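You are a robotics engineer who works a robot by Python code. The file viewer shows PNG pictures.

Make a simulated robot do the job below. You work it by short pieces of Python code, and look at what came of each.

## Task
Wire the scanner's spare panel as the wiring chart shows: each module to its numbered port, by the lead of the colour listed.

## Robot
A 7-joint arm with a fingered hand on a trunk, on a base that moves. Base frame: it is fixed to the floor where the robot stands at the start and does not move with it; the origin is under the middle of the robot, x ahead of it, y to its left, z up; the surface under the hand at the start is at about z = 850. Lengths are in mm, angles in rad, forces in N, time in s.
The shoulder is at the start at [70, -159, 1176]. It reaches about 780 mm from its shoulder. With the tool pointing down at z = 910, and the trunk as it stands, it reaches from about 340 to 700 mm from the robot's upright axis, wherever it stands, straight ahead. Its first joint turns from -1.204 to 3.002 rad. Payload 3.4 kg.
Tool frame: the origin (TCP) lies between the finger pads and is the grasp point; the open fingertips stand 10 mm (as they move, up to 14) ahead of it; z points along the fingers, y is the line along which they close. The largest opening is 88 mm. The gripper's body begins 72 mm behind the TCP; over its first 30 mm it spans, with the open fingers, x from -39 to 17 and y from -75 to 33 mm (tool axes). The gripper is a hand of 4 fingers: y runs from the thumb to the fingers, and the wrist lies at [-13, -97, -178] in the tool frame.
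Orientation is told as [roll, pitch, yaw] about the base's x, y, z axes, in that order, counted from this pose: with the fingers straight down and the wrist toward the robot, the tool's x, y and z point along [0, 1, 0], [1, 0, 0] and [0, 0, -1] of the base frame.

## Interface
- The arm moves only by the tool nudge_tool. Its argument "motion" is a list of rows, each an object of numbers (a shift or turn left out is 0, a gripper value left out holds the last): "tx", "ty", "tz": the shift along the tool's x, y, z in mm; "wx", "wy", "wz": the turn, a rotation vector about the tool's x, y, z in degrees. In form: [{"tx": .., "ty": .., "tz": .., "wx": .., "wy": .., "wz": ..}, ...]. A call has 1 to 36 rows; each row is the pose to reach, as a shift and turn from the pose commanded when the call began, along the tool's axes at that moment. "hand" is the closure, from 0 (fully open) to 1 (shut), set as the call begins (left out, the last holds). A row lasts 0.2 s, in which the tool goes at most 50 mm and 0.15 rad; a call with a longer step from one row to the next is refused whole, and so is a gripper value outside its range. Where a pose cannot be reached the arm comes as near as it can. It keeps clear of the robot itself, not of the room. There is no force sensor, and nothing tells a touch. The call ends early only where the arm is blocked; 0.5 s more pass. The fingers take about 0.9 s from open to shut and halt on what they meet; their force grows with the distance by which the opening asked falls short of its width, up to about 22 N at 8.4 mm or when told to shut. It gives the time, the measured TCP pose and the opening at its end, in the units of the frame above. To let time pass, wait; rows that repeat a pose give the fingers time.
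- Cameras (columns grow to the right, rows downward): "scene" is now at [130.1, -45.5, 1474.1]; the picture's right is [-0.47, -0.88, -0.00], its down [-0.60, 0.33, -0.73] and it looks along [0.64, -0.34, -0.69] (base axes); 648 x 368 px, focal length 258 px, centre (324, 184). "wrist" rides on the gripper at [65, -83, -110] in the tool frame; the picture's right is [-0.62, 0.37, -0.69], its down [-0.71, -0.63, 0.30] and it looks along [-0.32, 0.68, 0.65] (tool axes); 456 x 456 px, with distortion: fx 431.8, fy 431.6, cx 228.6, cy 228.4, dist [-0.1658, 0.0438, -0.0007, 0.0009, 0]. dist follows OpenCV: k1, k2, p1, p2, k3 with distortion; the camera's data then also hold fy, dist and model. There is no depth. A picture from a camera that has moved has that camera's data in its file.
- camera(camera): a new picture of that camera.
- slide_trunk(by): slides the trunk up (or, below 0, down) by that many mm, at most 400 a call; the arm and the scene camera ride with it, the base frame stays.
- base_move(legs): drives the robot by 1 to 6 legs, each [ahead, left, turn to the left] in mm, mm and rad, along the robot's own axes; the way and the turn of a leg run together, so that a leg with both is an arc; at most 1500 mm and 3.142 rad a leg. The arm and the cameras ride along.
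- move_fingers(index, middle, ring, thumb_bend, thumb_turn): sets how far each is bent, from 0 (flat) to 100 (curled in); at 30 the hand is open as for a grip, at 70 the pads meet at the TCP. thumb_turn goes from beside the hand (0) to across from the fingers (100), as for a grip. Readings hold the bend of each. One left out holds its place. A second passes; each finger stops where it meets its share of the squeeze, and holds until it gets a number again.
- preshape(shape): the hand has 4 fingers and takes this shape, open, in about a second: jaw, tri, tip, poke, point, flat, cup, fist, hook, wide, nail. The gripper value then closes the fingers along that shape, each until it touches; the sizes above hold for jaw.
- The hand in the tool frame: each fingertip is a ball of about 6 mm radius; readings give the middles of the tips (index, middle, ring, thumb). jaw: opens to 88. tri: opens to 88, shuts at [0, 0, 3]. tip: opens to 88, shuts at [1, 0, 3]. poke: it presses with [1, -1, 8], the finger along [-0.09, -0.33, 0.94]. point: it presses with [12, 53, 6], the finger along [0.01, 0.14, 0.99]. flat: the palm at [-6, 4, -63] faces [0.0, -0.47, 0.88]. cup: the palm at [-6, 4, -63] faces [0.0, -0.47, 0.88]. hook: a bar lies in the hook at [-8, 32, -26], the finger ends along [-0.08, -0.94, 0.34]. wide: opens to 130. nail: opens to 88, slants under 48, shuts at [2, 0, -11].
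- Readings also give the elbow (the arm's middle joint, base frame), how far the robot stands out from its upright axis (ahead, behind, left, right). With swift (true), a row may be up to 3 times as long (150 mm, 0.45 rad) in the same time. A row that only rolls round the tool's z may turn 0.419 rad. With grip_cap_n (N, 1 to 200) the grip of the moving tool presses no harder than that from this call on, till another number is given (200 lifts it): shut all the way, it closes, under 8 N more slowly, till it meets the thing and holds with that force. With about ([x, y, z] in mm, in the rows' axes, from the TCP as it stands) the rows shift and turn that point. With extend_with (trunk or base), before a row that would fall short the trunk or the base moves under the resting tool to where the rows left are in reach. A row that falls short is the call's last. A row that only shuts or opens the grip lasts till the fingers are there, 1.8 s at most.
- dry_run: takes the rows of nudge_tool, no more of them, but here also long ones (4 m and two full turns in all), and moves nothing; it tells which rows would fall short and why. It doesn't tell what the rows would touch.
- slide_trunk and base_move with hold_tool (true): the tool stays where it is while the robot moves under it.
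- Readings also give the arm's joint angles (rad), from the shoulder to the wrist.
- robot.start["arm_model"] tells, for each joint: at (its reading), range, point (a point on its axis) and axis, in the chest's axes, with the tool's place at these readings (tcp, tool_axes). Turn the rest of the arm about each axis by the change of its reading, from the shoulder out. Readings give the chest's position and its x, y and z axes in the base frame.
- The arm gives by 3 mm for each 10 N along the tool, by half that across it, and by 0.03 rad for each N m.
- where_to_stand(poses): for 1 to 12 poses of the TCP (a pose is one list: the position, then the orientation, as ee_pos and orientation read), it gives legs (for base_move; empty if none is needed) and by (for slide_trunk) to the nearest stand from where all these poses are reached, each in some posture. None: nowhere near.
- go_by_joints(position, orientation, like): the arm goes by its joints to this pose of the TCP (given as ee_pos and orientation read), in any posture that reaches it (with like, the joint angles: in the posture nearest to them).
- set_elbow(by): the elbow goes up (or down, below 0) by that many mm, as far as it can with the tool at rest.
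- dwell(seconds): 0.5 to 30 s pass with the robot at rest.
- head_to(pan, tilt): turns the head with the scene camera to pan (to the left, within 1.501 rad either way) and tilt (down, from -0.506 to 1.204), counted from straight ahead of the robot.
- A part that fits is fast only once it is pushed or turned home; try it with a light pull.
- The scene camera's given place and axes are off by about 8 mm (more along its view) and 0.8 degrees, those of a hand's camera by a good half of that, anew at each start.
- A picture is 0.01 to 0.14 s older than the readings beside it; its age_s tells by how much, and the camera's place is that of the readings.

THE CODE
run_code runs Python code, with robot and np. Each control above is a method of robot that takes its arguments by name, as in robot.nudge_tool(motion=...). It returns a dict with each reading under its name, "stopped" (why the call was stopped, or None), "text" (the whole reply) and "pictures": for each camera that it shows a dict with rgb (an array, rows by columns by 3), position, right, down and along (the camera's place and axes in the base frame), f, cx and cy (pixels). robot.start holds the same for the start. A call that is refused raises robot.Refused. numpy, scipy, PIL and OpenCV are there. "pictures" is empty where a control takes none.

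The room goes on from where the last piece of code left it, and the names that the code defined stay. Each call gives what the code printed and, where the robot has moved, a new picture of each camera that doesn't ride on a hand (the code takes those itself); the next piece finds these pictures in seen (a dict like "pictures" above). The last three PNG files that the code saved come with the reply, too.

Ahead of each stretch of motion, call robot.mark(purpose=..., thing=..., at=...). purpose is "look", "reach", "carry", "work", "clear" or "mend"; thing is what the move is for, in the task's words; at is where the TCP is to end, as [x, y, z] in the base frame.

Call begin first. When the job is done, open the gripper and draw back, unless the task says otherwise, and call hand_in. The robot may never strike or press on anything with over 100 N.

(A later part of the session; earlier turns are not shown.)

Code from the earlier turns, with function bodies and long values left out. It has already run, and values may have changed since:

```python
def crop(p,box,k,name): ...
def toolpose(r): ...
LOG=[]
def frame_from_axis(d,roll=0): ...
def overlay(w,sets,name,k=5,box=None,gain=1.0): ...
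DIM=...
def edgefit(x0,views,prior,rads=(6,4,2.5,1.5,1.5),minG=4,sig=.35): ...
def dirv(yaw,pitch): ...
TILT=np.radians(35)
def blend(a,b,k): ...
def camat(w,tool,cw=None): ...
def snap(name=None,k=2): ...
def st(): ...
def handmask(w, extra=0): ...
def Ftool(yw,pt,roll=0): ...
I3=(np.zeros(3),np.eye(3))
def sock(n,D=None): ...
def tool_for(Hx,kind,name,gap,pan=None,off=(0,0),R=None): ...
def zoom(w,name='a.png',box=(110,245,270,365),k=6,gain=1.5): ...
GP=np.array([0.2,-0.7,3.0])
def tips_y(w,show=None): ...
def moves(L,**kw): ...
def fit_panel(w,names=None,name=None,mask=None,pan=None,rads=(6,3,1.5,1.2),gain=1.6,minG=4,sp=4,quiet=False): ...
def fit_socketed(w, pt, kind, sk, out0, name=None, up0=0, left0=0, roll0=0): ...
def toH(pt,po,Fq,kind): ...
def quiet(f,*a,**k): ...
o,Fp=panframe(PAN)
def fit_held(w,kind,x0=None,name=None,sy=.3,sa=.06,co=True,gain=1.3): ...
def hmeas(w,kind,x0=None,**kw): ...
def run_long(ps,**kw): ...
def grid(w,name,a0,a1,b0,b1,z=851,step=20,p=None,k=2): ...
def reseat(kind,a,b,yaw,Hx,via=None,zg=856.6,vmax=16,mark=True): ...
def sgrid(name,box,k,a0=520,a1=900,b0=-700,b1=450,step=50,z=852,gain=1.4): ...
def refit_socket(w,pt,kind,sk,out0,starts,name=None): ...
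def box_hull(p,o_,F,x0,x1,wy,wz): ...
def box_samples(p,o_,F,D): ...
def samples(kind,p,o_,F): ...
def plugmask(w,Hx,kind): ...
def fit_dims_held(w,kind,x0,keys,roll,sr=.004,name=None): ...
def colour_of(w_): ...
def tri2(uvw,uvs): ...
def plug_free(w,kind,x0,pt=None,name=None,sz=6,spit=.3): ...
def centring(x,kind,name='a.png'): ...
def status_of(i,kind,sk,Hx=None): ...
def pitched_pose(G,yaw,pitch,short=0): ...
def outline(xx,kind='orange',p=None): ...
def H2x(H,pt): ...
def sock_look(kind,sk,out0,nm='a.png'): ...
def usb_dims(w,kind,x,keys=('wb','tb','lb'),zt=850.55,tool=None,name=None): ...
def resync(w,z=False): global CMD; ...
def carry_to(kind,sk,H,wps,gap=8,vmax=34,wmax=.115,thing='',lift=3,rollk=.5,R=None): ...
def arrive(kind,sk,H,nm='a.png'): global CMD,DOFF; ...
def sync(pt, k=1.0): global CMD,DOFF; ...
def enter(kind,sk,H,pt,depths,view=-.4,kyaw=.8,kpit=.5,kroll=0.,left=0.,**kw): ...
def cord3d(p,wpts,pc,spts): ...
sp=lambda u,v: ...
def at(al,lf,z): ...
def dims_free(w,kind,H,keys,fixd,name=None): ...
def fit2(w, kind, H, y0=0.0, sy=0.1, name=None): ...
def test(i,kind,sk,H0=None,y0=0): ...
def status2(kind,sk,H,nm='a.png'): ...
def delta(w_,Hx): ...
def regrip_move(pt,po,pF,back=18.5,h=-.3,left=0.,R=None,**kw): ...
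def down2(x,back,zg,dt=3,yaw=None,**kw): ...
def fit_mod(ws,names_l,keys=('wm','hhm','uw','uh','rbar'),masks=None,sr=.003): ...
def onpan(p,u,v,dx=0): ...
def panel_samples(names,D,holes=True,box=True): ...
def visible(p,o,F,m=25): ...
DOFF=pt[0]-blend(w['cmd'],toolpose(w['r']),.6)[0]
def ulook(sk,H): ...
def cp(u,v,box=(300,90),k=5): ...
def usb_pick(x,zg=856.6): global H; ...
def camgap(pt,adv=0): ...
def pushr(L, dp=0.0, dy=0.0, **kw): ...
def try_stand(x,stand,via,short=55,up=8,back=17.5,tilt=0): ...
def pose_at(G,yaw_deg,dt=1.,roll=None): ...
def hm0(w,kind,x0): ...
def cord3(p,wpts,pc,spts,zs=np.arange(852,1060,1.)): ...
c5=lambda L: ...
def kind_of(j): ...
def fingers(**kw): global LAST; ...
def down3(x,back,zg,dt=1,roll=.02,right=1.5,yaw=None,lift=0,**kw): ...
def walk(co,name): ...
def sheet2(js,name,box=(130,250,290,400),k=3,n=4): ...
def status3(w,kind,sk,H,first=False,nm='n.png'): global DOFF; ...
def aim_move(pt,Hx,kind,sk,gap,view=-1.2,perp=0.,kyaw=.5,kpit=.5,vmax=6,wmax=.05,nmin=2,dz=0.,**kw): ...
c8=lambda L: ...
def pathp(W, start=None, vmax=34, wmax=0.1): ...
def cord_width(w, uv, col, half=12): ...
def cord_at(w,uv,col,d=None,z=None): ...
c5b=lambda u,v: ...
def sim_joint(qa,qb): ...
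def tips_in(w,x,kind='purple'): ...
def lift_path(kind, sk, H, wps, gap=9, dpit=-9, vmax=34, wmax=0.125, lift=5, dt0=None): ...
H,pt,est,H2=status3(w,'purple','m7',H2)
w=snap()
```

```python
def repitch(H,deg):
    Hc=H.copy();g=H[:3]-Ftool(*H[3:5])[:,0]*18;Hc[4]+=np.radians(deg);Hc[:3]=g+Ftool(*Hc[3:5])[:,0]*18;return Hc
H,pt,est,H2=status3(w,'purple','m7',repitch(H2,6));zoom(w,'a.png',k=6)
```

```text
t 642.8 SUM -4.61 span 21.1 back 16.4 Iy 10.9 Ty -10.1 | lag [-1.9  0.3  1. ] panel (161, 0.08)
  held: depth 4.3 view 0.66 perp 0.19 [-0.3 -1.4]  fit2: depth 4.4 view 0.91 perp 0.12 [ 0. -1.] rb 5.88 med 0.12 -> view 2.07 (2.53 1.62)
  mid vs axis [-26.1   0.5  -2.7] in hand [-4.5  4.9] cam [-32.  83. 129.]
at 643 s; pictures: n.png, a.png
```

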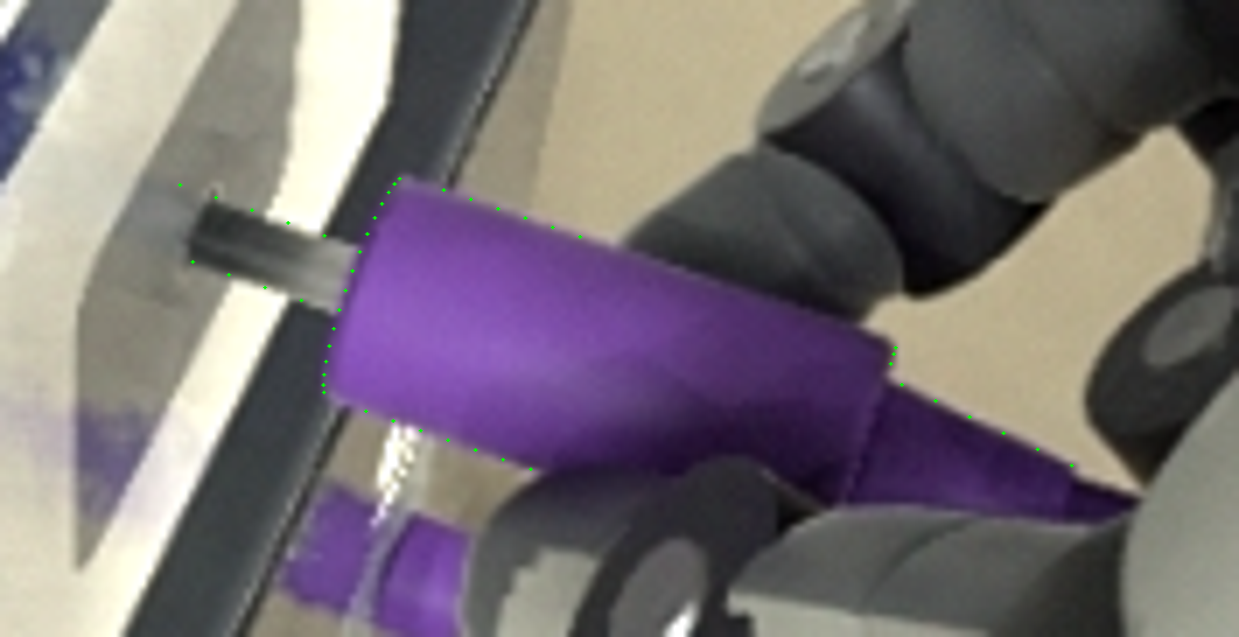

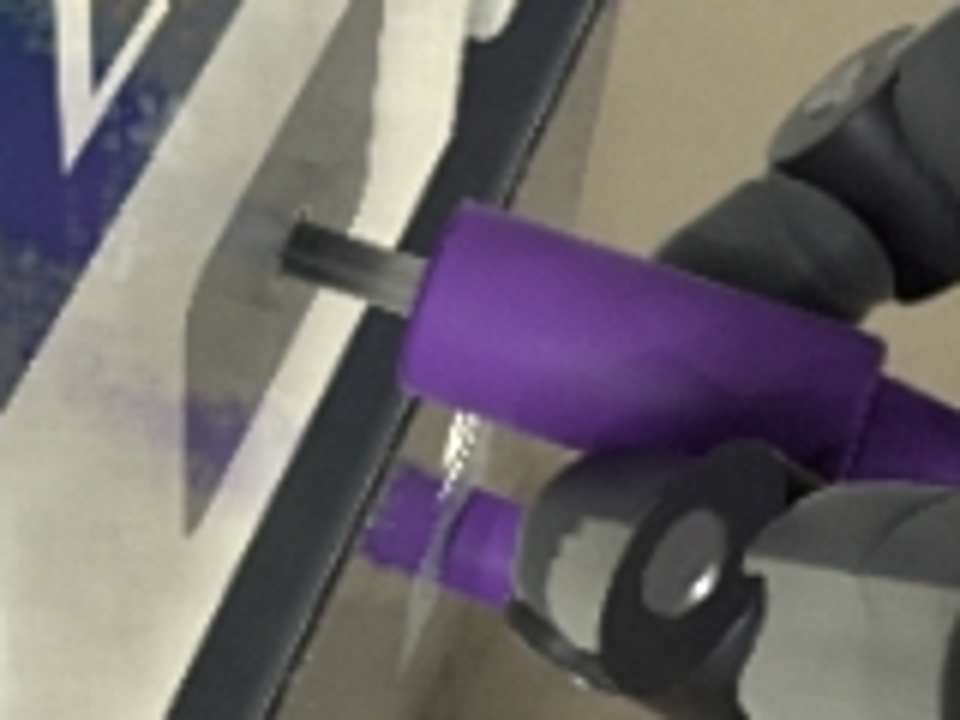

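```python
moves([(1.8,.4,.4),(3.6,.8,.6)]);w=snap();st()
```

```text
t 643.9 cmd [ 883.6 -326.4 1032.2] ee-cmd [-2.5  0.2  0.6] [-0.003  0.001 -0.   ] gap 6.4 tips [1.7, 8.8, 3.4] [-1.1, -8.4, 2.6] q [ 2.02 -0.09  0.4   0.9   1.84  1.15 -0.44]
at 644 s; pictures: scene
```

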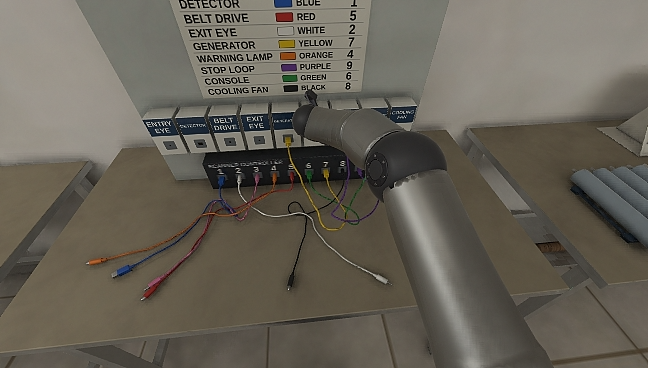

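```python
H,pt,est,H2=status3(w,'purple','m7',H2);zoom(w,'a.png',k=6)
```

```text
t 643.9 SUM -6.34 span 19.2 back 14.2 Iy 10.0 Ty -9.2 | lag [-2.9 -0.4  0.6] panel (160, 0.08)
  held: depth 4.5 view 3.21 perp 0.37 [2.8 0.7]  fit2: depth 4.6 view 5.58 perp 0.16 [5.4 4.2] rb 5.82 med 0.14 -> view 5.64 (5.39 5.89)
  mid vs axis [-23.7   0.7  -2.5] in hand [-7.7  2.8] cam [-29.  83. 130.]
at 644 s; pictures: n.png, a.png
```

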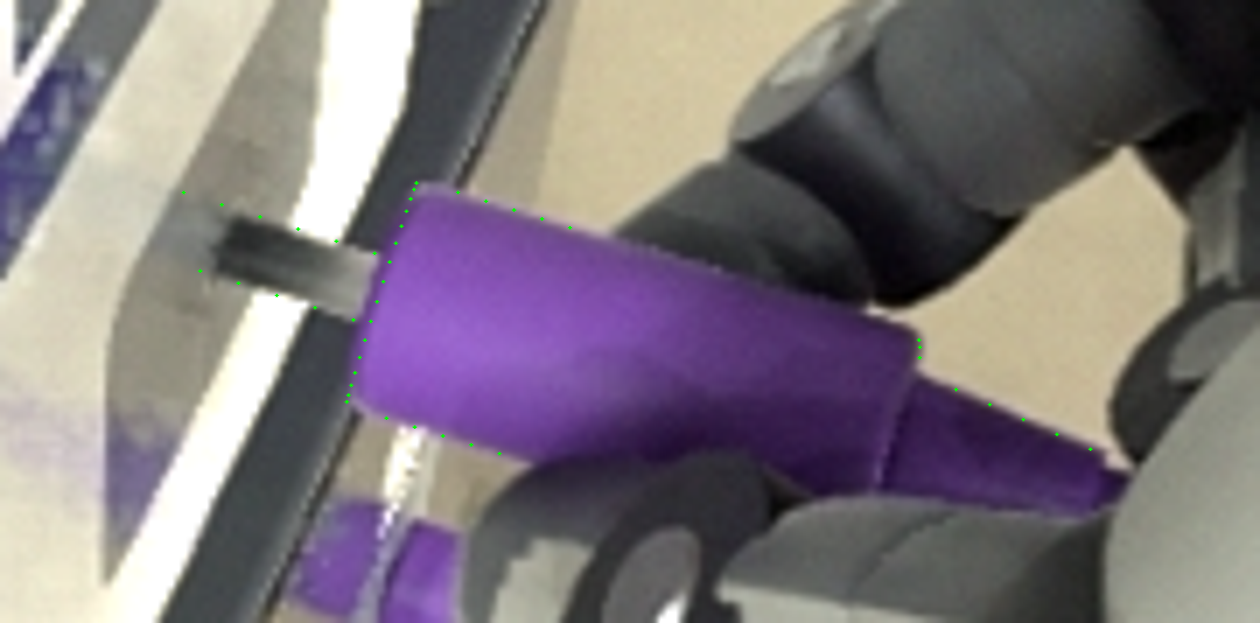

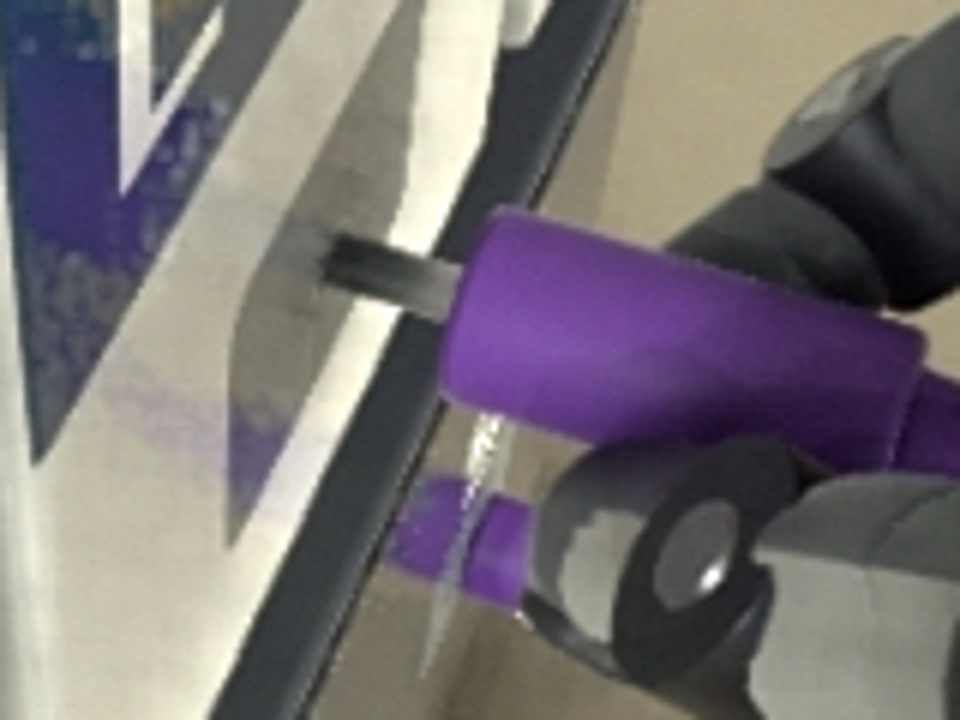

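```python
def hist(js,kind,sk):
    for j in js:
        w_=LOG[j]
        try:
            pt_=w_.get('ptool')
            if pt_ is None:continue
            xs,(po,pF)=quiet(fit_socketed,w_,pt_,kind,sk,8) ;xs2,(po2,pF2)=quiet(fit_socketed,w_,pt_,kind,sk,2)
            x_,uI,uT,e,a,b=hmeas(w_,kind,None);r1=Fp.T@(pt_[0]+pt_[1]@x_[:3]-o)-sock(sk)
            print(j,w_['r']['t'],'depth(held) %.1f'%(r1[0]+DIM[kind]['lp']),'lag',(Fp.T@(pt_[0]-w_['cmd'][0])).round(1),'SUM %.1f back %.1f span %.1f'%(uI+uT,-e[0],a[1]-b[1]),'tilt',np.degrees((Fp.T@pt_[1]@Ftool(*x_[3:5])[:,0])[1:]).round(0))
        except Exception as ex:print(j,ex)
hist(range(232,244),'purple','p9');hist(range(125,134),'pink','p3')
```

```text
232 455.4 depth(held) 1.5 lag [ 0.1 -0.8  0.4] SUM 3.7 back 16.4 span 20.3 tilt [2. 5.]
233 456.6 depth(held) 3.4 lag [-1.6 -0.9  1.2] SUM 4.1 back 14.2 span 19.9 tilt [0. 4.]
234 457.7 depth(held) 8.5 lag [-0.  -0.1  1. ] SUM 8.2 back 16.5 span 16.4 tilt [-6.  1.]
235 459.3 depth(held) 6.3 lag [0.6 0.4 1.6] SUM 4.6 back 14.3 span 30.3 tilt [-6. -1.]
236 461.0 depth(held) 4.2 lag [ 0.6 -1.2 -1.7] SUM -0.4 back 19.7 span 31.2 tilt [-2.  4.]
237 462.5 depth(held) 3.4 lag [ 0.8 -1.1 -1.1] SUM -4.6 back 18.3 span 20.3 tilt [-2. -3.]
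238 464.1 depth(held) 6.4 lag [-0.8 -0.5 -0.8] SUM -5.4 back 18.0 span 19.4 tilt [ 0. -2.]
239 465.4 depth(held) 7.3 lag [ 0.6 -0.2 -0.9] SUM -0.1 back 19.4 span 27.3 tilt [-3. -2.]
240 468.0 depth(held) 8.3 lag [-3.2 -0.9 -0.4] SUM 2.0 back 18.6 span 20.8 tilt [4. 7.]
241 469.2 depth(held) 10.1 lag [-5.9 -1.5  0.8] SUM 2.1 back 17.4 span 20.5 tilt [-2. -3.]
242 OpenCV(4.12.0) /io/opencv/modules/imgproc/src/imgwarp.cpp:1703: error: (-215:Assertion failed) !_map1.empty() in function 'remap'

125 238.1 depth(held) 0.9 lag [-1.4  0.4  1.6] SUM 4.6 back 16.5 span 19.8 tilt [-1. -1.]
126 239.1 depth(held) 2.9 lag [-1.4  0.   1.6] SUM 4.6 back 16.1 span 19.8 tilt [-1.  0.]
127 240.0 depth(held) 4.1 lag [-2.4  0.2  2.1] SUM 4.7 back 15.6 span 19.6 tilt [-2.  0.]
128 240.9 depth(held) 6.8 lag [-1.6 -0.5  2.2] SUM 4.7 back 15.6 span 19.6 tilt [-2. -0.]
129 242.0 depth(held) 6.6 lag [-0.1  1.1  1.6] SUM -3.0 back 17.7 span 31.1 tilt [-4. -1.]
130 244.6 depth(held) 7.1 lag [-0.4  0.5  2.2] SUM 4.4 back 18.5 span 19.0 tilt [-2.  2.]
131 247.4 depth(held) 7.2 lag [-1.2 -0.5  1. ] SUM -3.1 back 19.3 span 18.5 tilt [-0. -1.]
132 248.8 depth(held) 9.4 lag [-5.7 -2.8  1.2] SUM -3.0 back 17.9 span 18.8 tilt [ 1. -1.]
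133 249.6 depth(held) 13.8 lag [-4.6 -2.8  0.3] SUM -3.7 back 18.0 span 18.3 tilt [-1.  1.]
at 644 s; pictures: none, as the robot has not moved
```

```python
moves([(-2.2,-.3,-1.5),(-2.4,-.5,-3.9),(-.8,-.5,-4.0),(.8,-.4,-4.0)]);w=snap();st()
```

```text
t 645.4 cmd [ 884.4 -326.8 1028.2] ee-cmd [-0.8 -0.1  0.2] [-0.003 -0.    -0.   ] gap 4.9 tips [0.7, 7.7, 3.5] [-1.1, -8.4, 2.6] q [ 2.01 -0.09  0.39  0.89  1.83  1.15 -0.44]
at 645 s; pictures: scene
```

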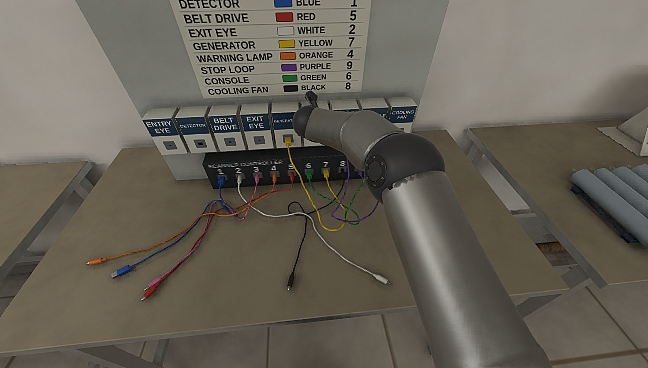

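```python
H,pt,est,H2=status3(w,'purple','m7',H);zoom(w,'a.png',k=6)
```

```text
t 645.4 SUM -8.27 span 17.4 back 11.9 Iy 9.1 Ty -8.3 | lag [-1.6 -0.8  1. ] panel (160, 0.1)
  held: depth 4.5 view 0.91 perp 0.11 [ 2.5 -0.3]  fit2: depth 4.7 view 2.41 perp 0.03 [4.5 2. ] rb 5.87 med 0.23 -> view 2.94 (2.86 3.02)
  mid vs axis [-21.4  -0.2  -6.1] in hand [-7.3  3.9] cam [-27.  82. 126.]
at 645 s; pictures: n.png, a.png
```

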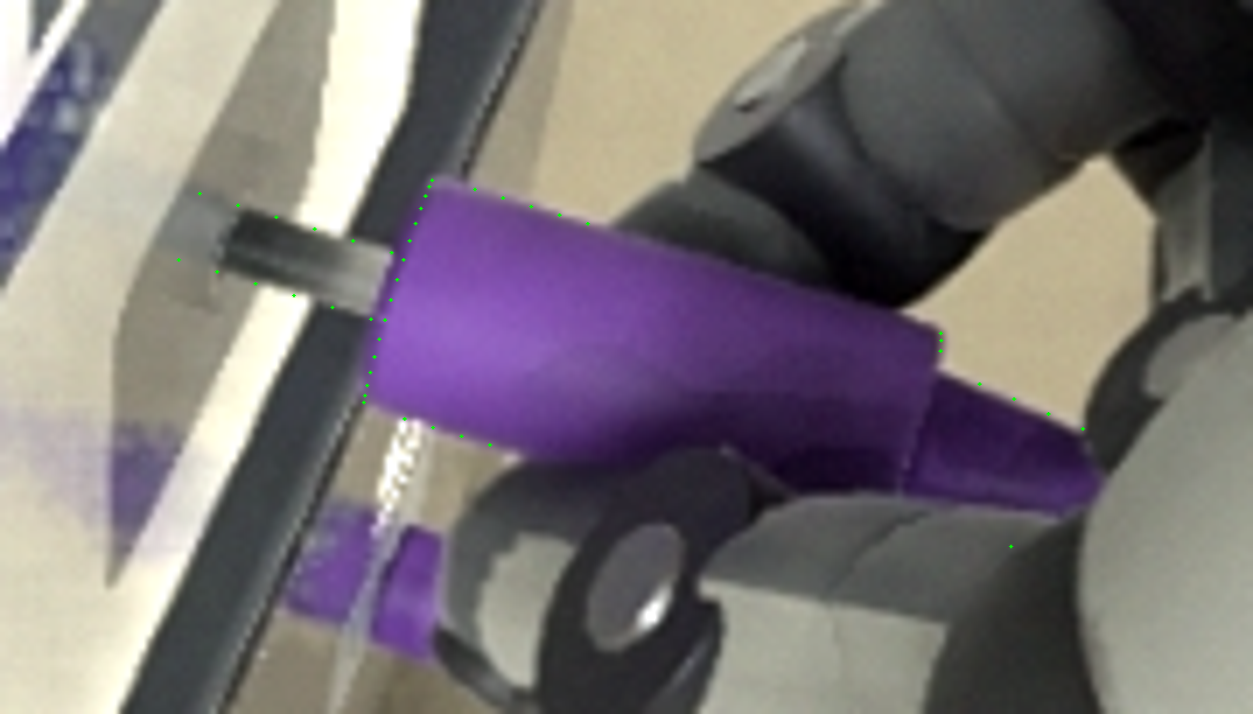

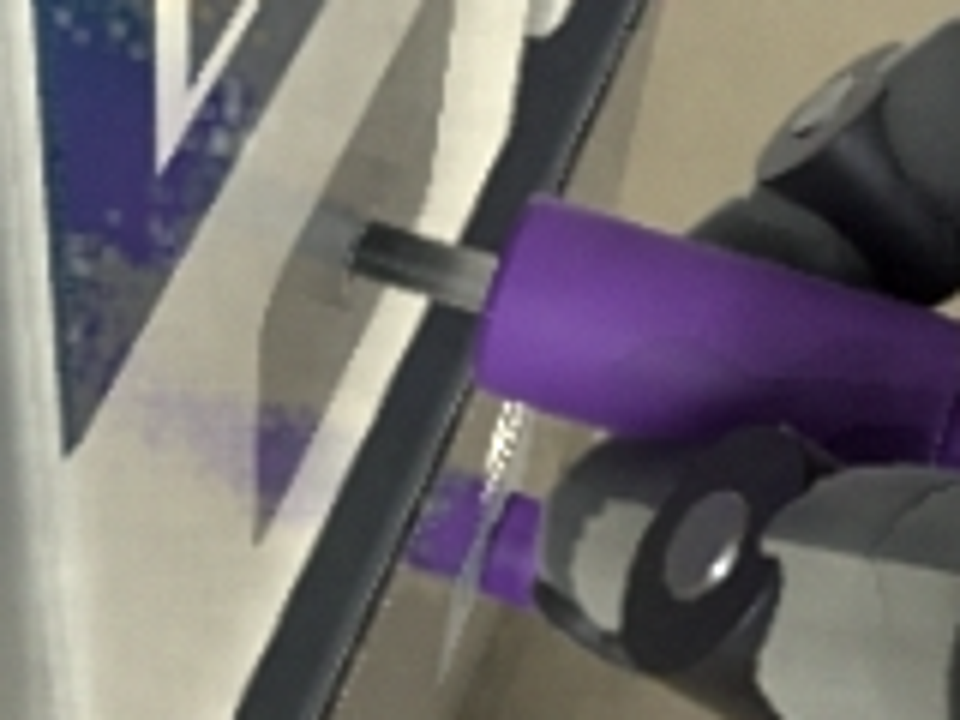

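```python
moves([(-.8,0,-.5),(-4,0,-.8),(-7,0,-.8)],hand=0.885);st()
w=snap();zoom(w,'a.png',k=6)
```

```text
t 647.9 cmd [ 877.4 -326.8 1027.4] ee-cmd [-1.1 -1.3  0.4] [-0.002 -0.003  0.   ] gap 8.8 tips [0.2, 10.5, 3.9] [0.6, -11.1, 2.5] q [ 2.04 -0.08  0.39  0.96  1.82  1.14 -0.4 ]
at 648 s; pictures: scene, a.png
```

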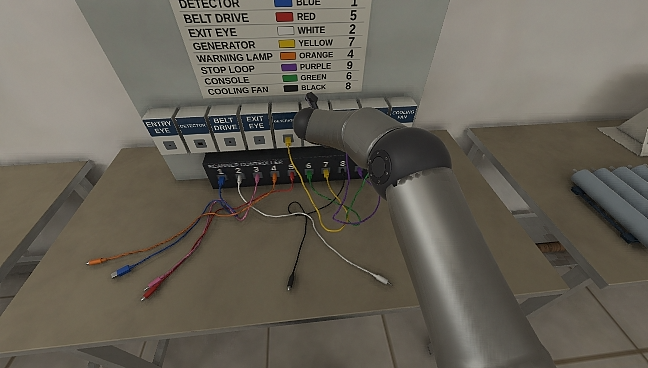

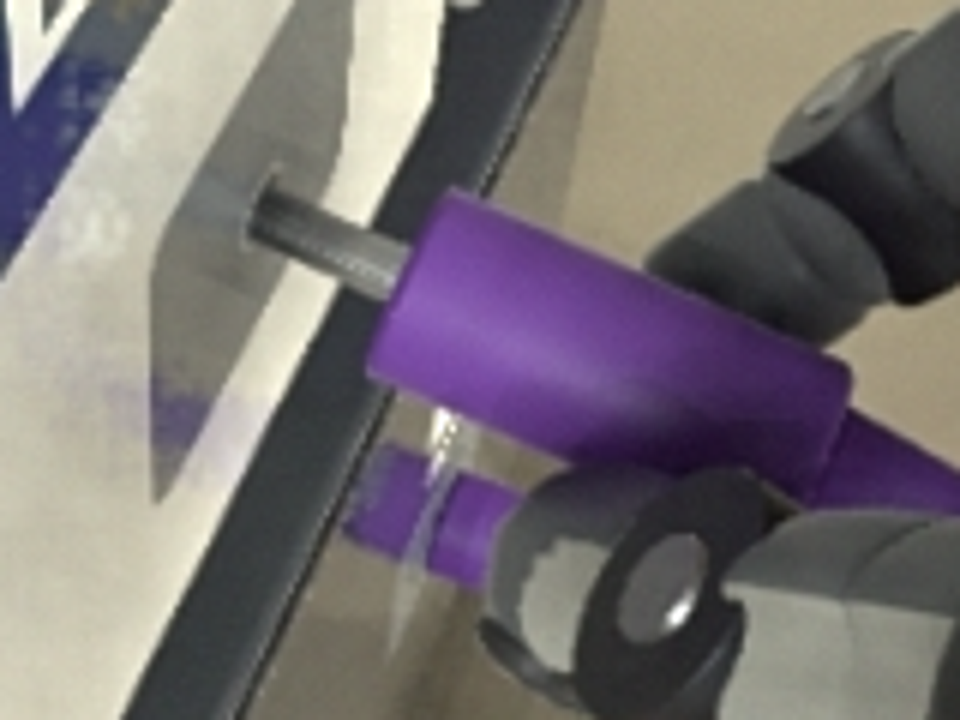

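```python
def panel_pose(w,mask=None):
    keep=w['tool'];t0=blend(w['cmd'],toolpose(w['r']),.8);w['tool']=(t0[0]+DOFF,keep[1]);best=None
    for rads in ((5,3,1.5,1.2),(2.5,1.5,1.2)):
        pt=fit_panel(w,mask=mask,rads=rads,minG=3,sp=2,quiet=True)
        if best is None or w['pn'][1]<best[1][1]:best=(pt,w['pn'])
    w['tool']=keep;pt,w['pn']=best;w['ptool']=pt;return pt
def sock_look2(w,kind,sk,out0,nm='n.png',**kw):
    pt=panel_pose(w);xs,(po,pF)=fit_socketed(w,pt,kind,sk,out0,nm,**kw)
    a,b=tips_y(w);f=lambda v:(pF.T@(pt[0]+pt[1]@v-po)).round(1)
    Hn=toH(pt,po,pF,kind);F=Ftool(*Hn[3:]);c=camat(w,I3)['position'];e=F.T@((a+b)/2-Hn[:3]);g=Hn[:3]+F[:,0]*e[0]
    n=np.cross(F[:,0],g-c);n/=np.linalg.norm(n);n*=np.sign(n[1])
    print('I',f(a),'T',f(b),'mid in plug',f((a+b)/2),'mid vs axis',(Fp.T@(pt[0]+pt[1]@(a+b)/2-o)-sock(sk)).round(1),'lag',(Fp.T@(pt[0]-w['cmd'][0])).round(1),'uI %.1f uT %.1f SUM %.2f'%((a-g)@n,(b-g)@n,(a+b-2*g)@n),w['pn'])
    return pt,xs,po,pF,Hn
pt,xs,po,pF,Hn=sock_look2(w,'purple','m7',9.5)
```

```text
socketed out 9.8 axis left,up [ 1.8 11.6] sd [0.9 1.2] off [ 0.17 -0.07] 42 0.29
I [-18.8  -9.5  -1.6] T [-17.7  13.   -0.3] mid in plug [-18.3   1.8  -1. ] mid vs axis [-27.4   1.1  -6.6] lag [-1.  -0.8  1.2] uI 7.1 uT -11.1 SUM -4.01 (172, 0.07)
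at 648 s; pictures: n.png
```

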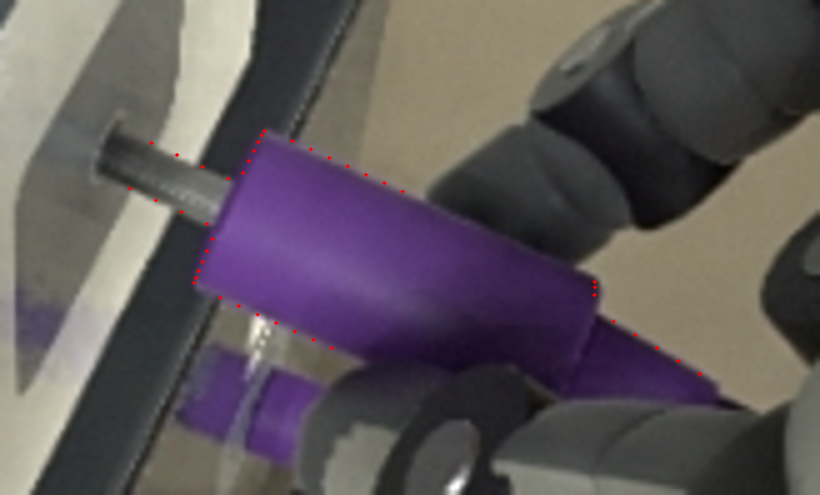

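```python
moves([(0,-.6,.8),(0,-.8,1.2)],hand=0.93);w=snap();st()
```

```text
t 649.0 cmd [ 877.4 -327.6 1028.6] ee-cmd [-1.9 -1.3  1. ] [-0.004 -0.001  0.   ] gap 7.0 tips [0.9, 9.0, 2.5] [0.1, -9.4, 1.7] q [ 2.05 -0.08  0.39  0.96  1.82  1.14 -0.4 ]
at 649 s; pictures: scene
```

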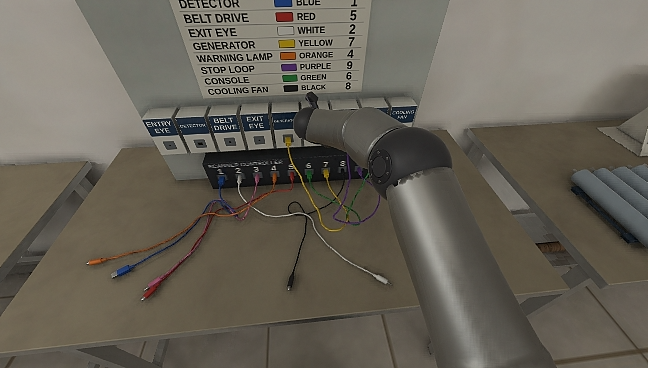

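```python
def in_sock(w,kind,sk,H,nm='n.png'):
    # plug with its pin in the hole and its body between the fingertips: axis through the hole, tilt from the picture and the fingertips
    pt=panel_pose(w,plugmask(w,H,kind));p=camat(w,pt);hole=o+Fp@sock(sk);mk=handmask(w,-1.);a,b=tips_y(w);mid=pt[0]+pt[1]@(a+b)/2
    x_=quiet(fit_held,w,kind,H);d=Fp.T@pt[1]@Ftool(*x_[3:5])[:,0];out0=-(Fp.T@(pt[0]+pt[1]@x_[:3]-hole))[0]
    def pose(x):
        Fq=Fp@frame_from_axis(dirv(x[1],x[2]));return hole+Fp@[0,x[3],x[4]]-Fq[:,0]*x[0],Fq
    def fn(x):
        oo,Fq=pose(x);return p,oo,Fq,[(a_,b_,c_ and a_[0]<max(x[0]-1,-1e-6),d_) for a_,b_,c_,d_ in samples(kind,p,oo,Fq)]
    def prior(x):
        oo,Fq=pose(x);return np.r_[x[3:5]/.25,(Fq.T@(mid-oo))[1]/.25]
    best=None
    for pit in (d[2]-.05,d[2],d[2]+.05):
        m_=Fp.T@(mid-hole);x,sd,info=edgefit(np.r_[out0,m_[1]/m_[0],pit,0,0],[(w,fn,mk)],prior,rads=(5,3,2,1.5,1.5))
        if best is None or info[0]['med']<best[2][0]['med']:best=(x,sd,info)
    x,sd,info=best;oo,Fq=pose(x);e=Fq.T@(mid-oo);c=p['position'];g=oo+Fq[:,0]*e[0];n=np.cross(Fq[:,0],g-c);n/=np.linalg.norm(n);n*=np.sign(n[2])
    ax=Fp.T@(g-hole)
    print('t',w['r']['t'],'depth %.1f'%(DIM[kind]['lp']-x[0]),'tilt left,up',np.degrees(x[1:3]).round(1),'axis at pinch',ax.round(1),'mid',(Fp.T@(mid-hole)).round(1),'back %.1f e %.1f SUM %.1f span %.1f'%(-e[0],e[2],2*(mid-g)@n,a[1]-b[1]),'lag',(Fp.T@(pt[0]-w['cmd'][0])).round(1),'med',round(info[0]['med'],2),w['pn'])
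    if nm:overlay(w,[(info[0]['uv'],(0,255,0))],nm,7,gain=1.6)
    return toH(pt,oo,Fq,kind),pt,ax
H,pt,ax=in_sock(w,'purple','m7',Hn)
for j in (-7,-6,-5,-4,-3):in_sock(LOG[j],'purple','m7',H,nm=None)
```

```text
t 649.0 depth 3.8 tilt left,up [0.  2.8] axis at pinch [-27.6  -0.1  -1.4] mid [-27.4  -0.2  -5.7] back 17.4 e -4.3 SUM -4.6 span 20.0 lag [-1.2 -0.8  1. ] med 0.36 (164, 0.07)
t 640.4 depth -0.4 tilt left,up [1.  7.7] axis at pinch [-33.4  -1.1  -4.4] mid [-32.9  -0.9  -8. ] back 19.3 e -3.6 SUM -4.1 span 20.9 lag [-0.7 -0.   1.3] med 0.3 (167, 0.07)
t 641.4 depth 2.3 tilt left,up [-1.5  7.1] axis at pinch [-29.8   0.8  -3.7] mid [-29.3   0.9  -7.7] back 18.3 e -4.1 SUM -4.5 span 20.5 lag [-1.1  0.3  1.6] med 0.35 (167, 0.07)
t 642.8 depth 4.1 tilt left,up [-1.8 -3.7] axis at pinch [-25.8   0.6   1.7] mid [-26.1   0.5  -2.7] back 16.1 e -4.5 SUM -4.6 span 21.1 lag [-1.9  0.3  1. ] med 0.24 (161, 0.08)
t 643.9 depth 4.3 tilt left,up [-1.9 -6.9] axis at pinch [-23.1   0.5   2.9] mid [-23.7   0.7  -2.5] back 13.5 e -5.5 SUM -6.2 span 19.2 lag [-2.9 -0.3  0.6] med 0.25 (159, 0.07)
t 645.4 depth 8.8 tilt left,up [0.2 9.7] axis at pinch [-21.9  -0.2  -3.7] mid [-21.4  -0.2  -6.1] back 17.0 e -2.5 SUM -2.6 span 17.4 lag [-1.6 -0.8  1. ] med 0.12 (160, 0.12)
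at 649 s; pictures: n.png
```

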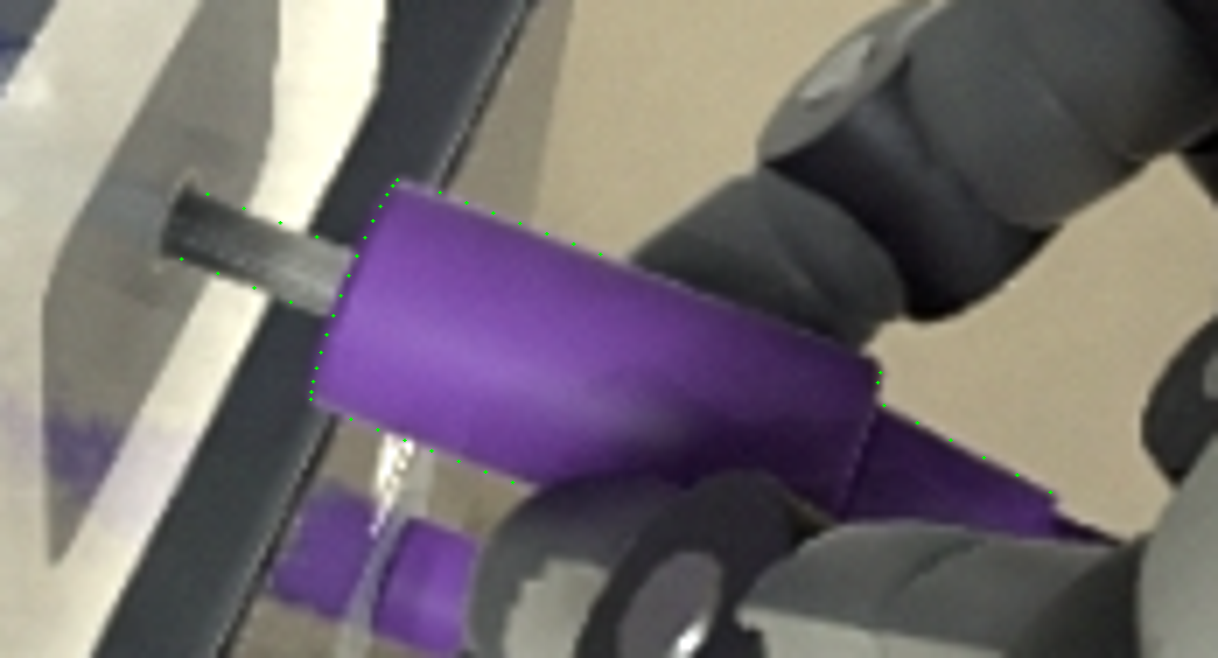

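```python
moves([(1.9,.3,.3),(3.8,.5,.4)]);w=snap();st()
```

```text
t 650.0 cmd [ 881.2 -327.1 1029. ] ee-cmd [-2.4 -0.1  1.4] [-0.004 -0.001  0.   ] gap 8.7 tips [0.9, 9.0, 2.5] [0.1, -9.4, 1.7] q [ 2.03 -0.08  0.4   0.92  1.83  1.15 -0.43]
at 650 s; pictures: scene
```

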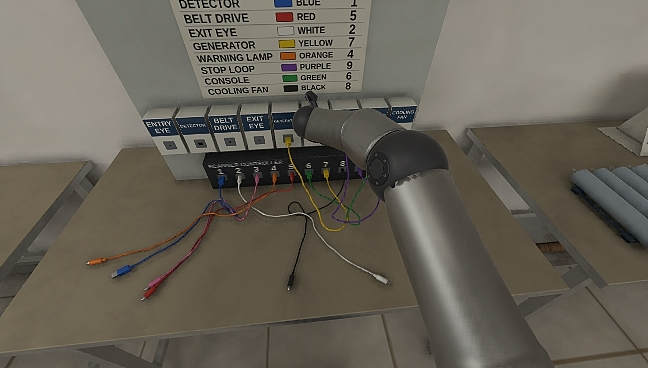

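```python
H,pt,ax=in_sock(w,'purple','m7',H)
```

```text
t 650.0 depth 3.9 tilt left,up [-3.5 -2.4] axis at pinch [-24.2   1.4   1. ] mid [-24.4   1.3  -4.4] back 14.2 e -5.4 SUM -5.5 span 20.8 lag [-1.7  0.1  1.9] med 0.26 (160, 0.08)
at 650 s; pictures: n.png
```

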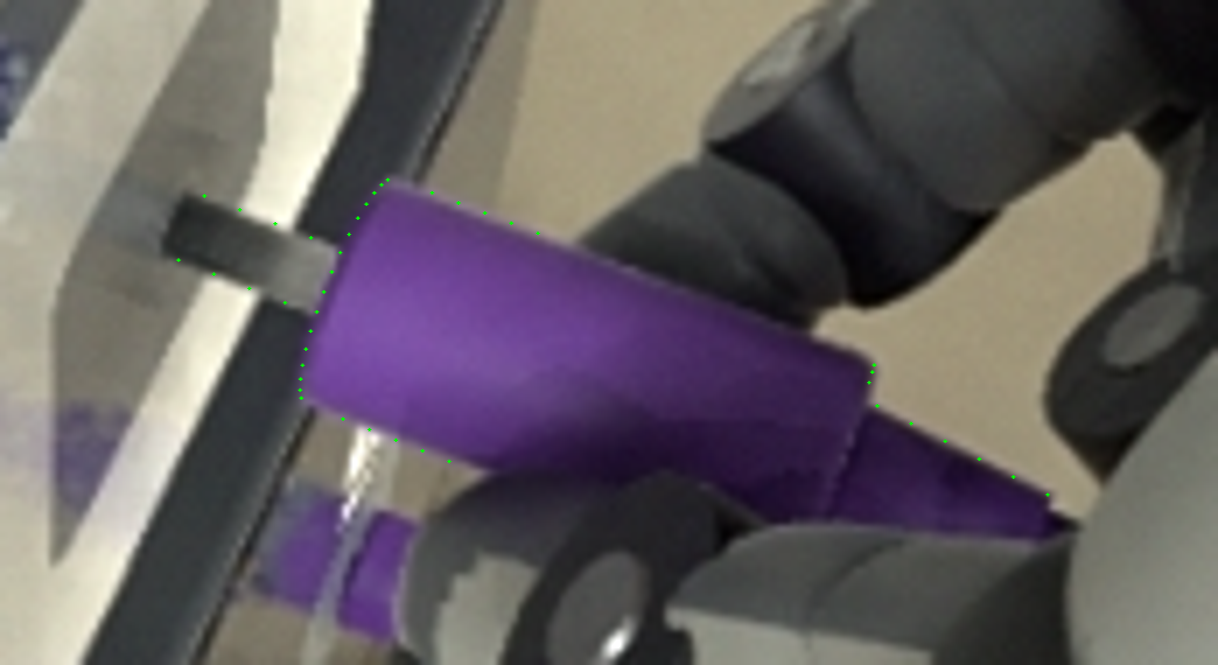

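```python
moves([(-1.2,-.4,-.6),(-3.6,-.8,-.8),(-4.4,-1,1.5),(-4.4,-1,4.5),(-4.4,-1,7.5)],hand=0.878);w=snap();st()
```

```text
t 651.8 cmd [ 876.8 -328.1 1036.5] ee-cmd [-0.8 -1.6  0.5] [-0.004 -0.001  0.   ] gap 11.1 tips [2.0, 10.3, 2.9] [-0.2, -12.3, 2.3] q [ 2.06 -0.07  0.4   0.96  1.83  1.15 -0.42]
at 652 s; pictures: scene
```

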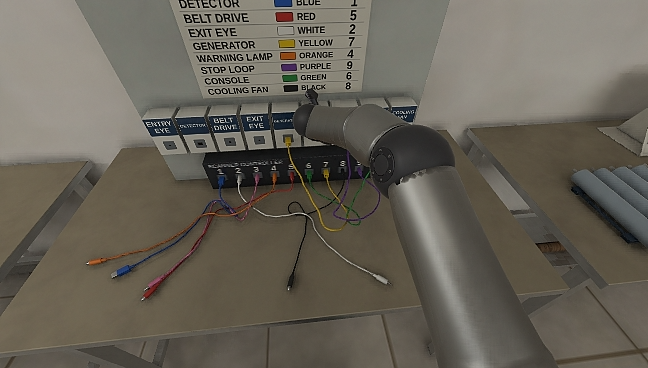

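```python
Hn=H.copy();Hn[:3]=GP+Ftool(0,TILT+.17)@[18,0,1];Hn[3]=-.08;Hn[4]=TILT+.17
H,pt,ax=in_sock(w,'purple','m7',Hn);zoom(w,'a.png',k=6)
```

```text
t 651.8 depth 3.8 tilt left,up [-0.8 -8.5] axis at pinch [-27.9   0.2   4.2] mid [-28.2   0.2   2.4] back 18.0 e -1.9 SUM -2.2 span 24.5 lag [-0.9 -0.1  1.2] med 0.24 (162, 0.08)
at 652 s; pictures: n.png, a.png
```

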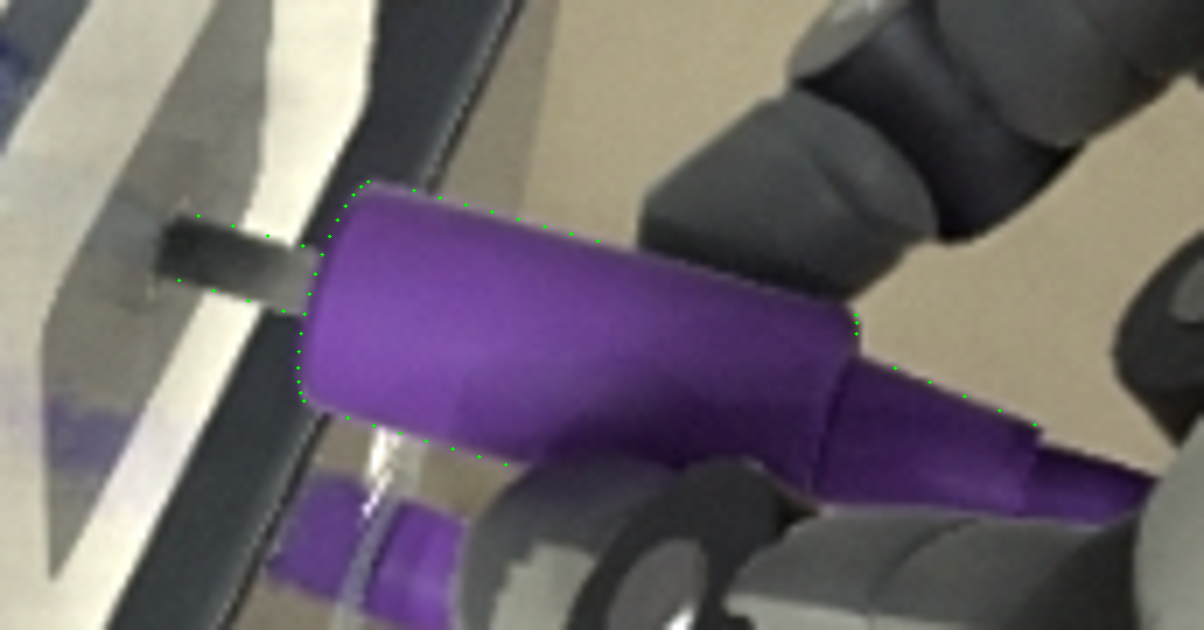

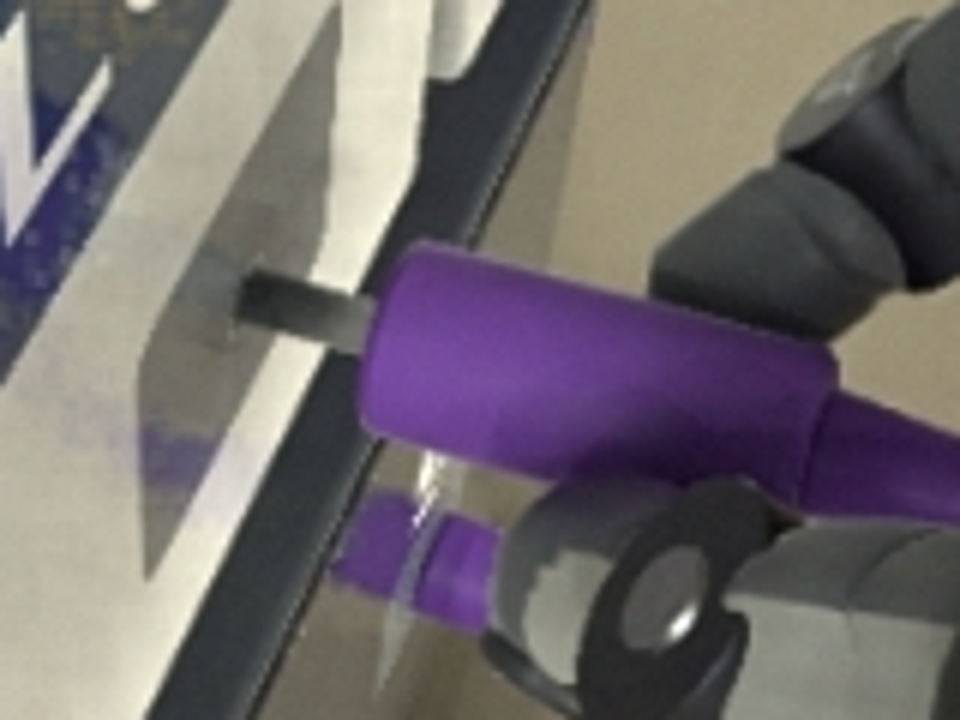

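```python
moves([(0,0,1.4),(0,0,2.8)]);w=snap();st()
```

```text
t 652.8 cmd [ 876.8 -328.1 1039.3] ee-cmd [-0.   0.1  0.7] [-0.004 -0.001  0.   ] gap 9.5 tips [2.0, 10.3, 2.9] [-0.4, -10.0, 1.8] q [ 2.06 -0.07  0.4   0.96  1.83  1.15 -0.42]
at 653 s; pictures: scene
```

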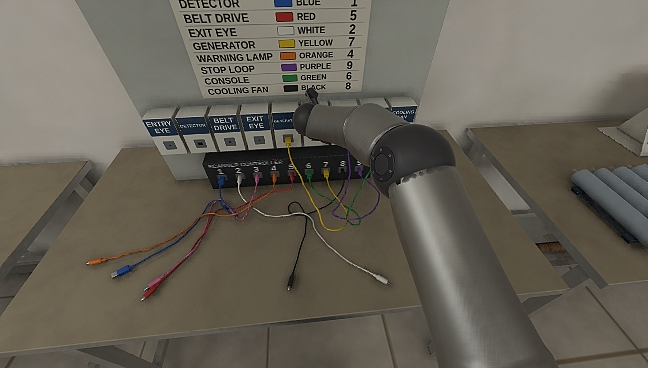

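```python
Hn=H.copy();Hn[:3]+=Ftool(*H[3:5])@[0,0,-2]
H,pt,ax=in_sock(w,'purple','m7',Hn)
```

```text
t 652.8 depth 3.5 tilt left,up [  0.1 -10.9] axis at pinch [-27.8  -0.3   5.5] mid [-28.   -0.2   4.4] back 17.9 e -1.0 SUM -1.4 span 22.7 lag [-0.9 -0.1  0.5] med 0.22 (164, 0.08)
at 653 s; pictures: n.png
```

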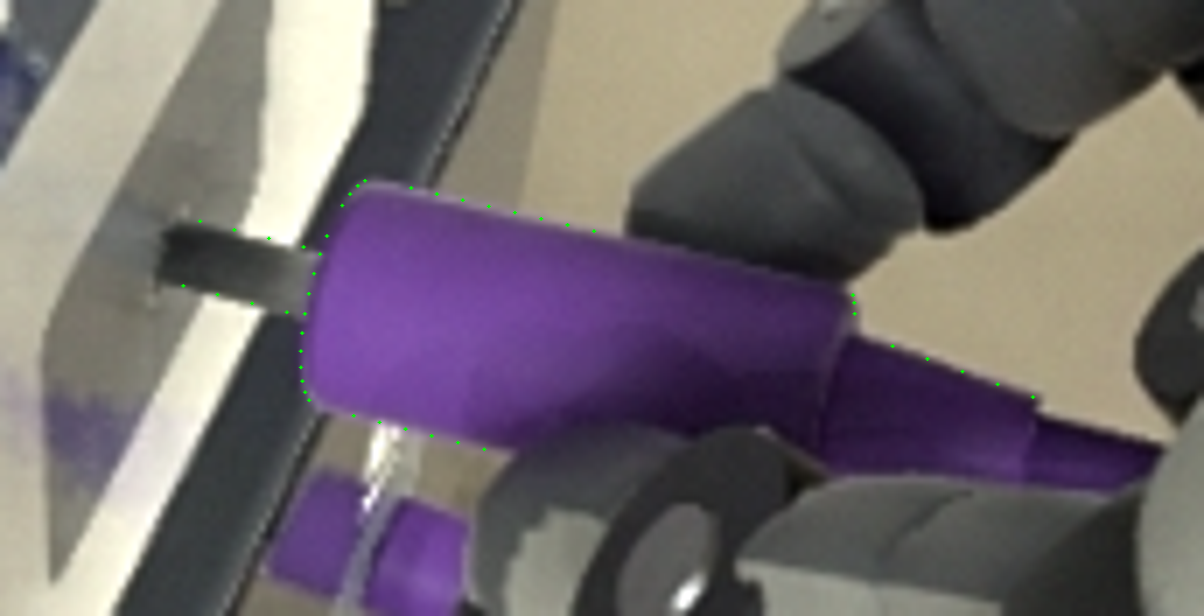

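```python
moves([(.6,0,1.7)])
moves([(0,0,0),(.2,0,-2.5),(.4,0,-5),(.5,0,-6.6)],hand=0.945);w=snap();st()
```

```text
t 656.2 cmd [ 877.9 -328.1 1034.4] ee-cmd [-2.5 -0.8  0.8] [-0.004 -0.002 -0.001] gap 3.3 tips [1.3, 8.5, 3.7] [0.0, -9.5, 4.3] q [ 2.06 -0.07  0.4   0.96  1.82  1.15 -0.41]
at 657 s; pictures: scene
```

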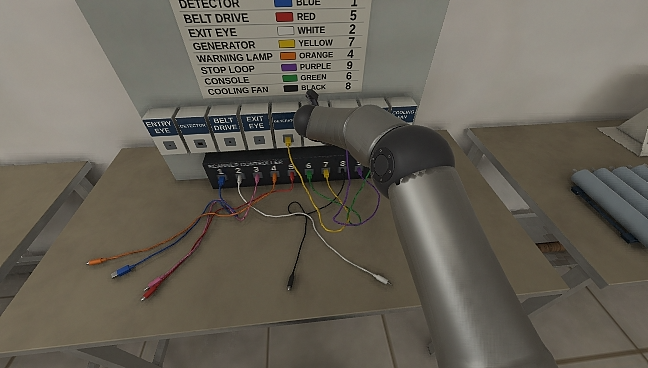

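```python
H,pt,ax=in_sock(w,'purple','m7',repitch(H,-10))
```

```text
t 656.2 depth 7.3 tilt left,up [ 2.1 19. ] axis at pinch [-24.   -0.5  -8.6] mid [-27.2  -0.7   0.7] back 18.7 e 9.8 SUM 10.2 span 17.3 lag [-1.7 -0.8  1.5] med 0.22 (162, 0.07)
at 657 s; pictures: n.png
```

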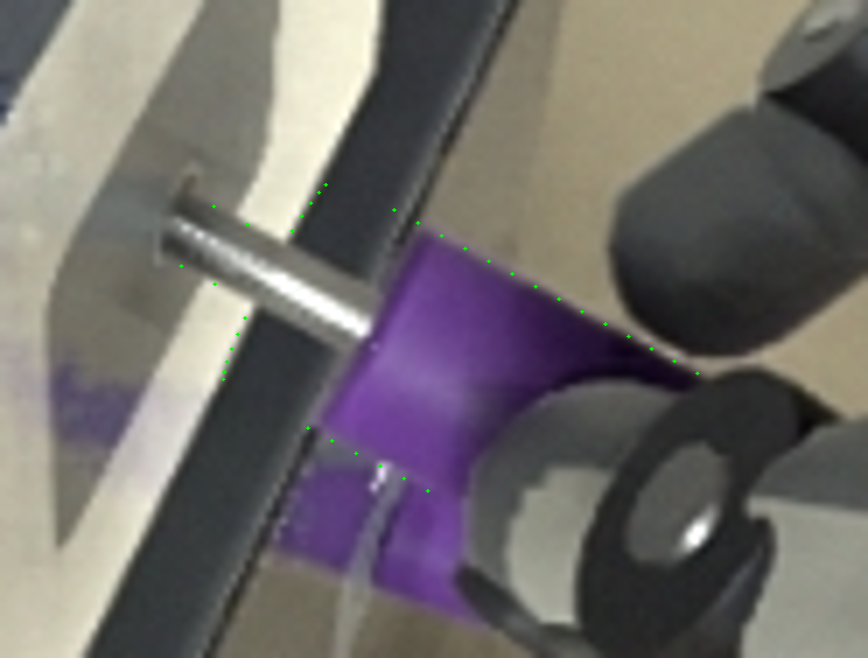

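```python
pt,xs,po,pF,Hn=sock_look2(w,'purple','m7',11.5,up0=.3);crop(w,(110,240,310,420),6,'a.png')
```

```text
socketed out 11.1 axis left,up [-1.3 13.5] sd [1.1 1.7] off [ 0.42 -0.35] 35 0.32
I [-15.  -10.4   6.6] T [-15.2   6.9   8. ] mid in plug [-15.1  -1.7   7.3] mid vs axis [-27.2  -0.7   0.7] lag [-1.7 -0.8  1.5] uI 12.3 uT -2.0 SUM 10.31 (173, 0.07)
at 657 s; pictures: n.png, a.png
```

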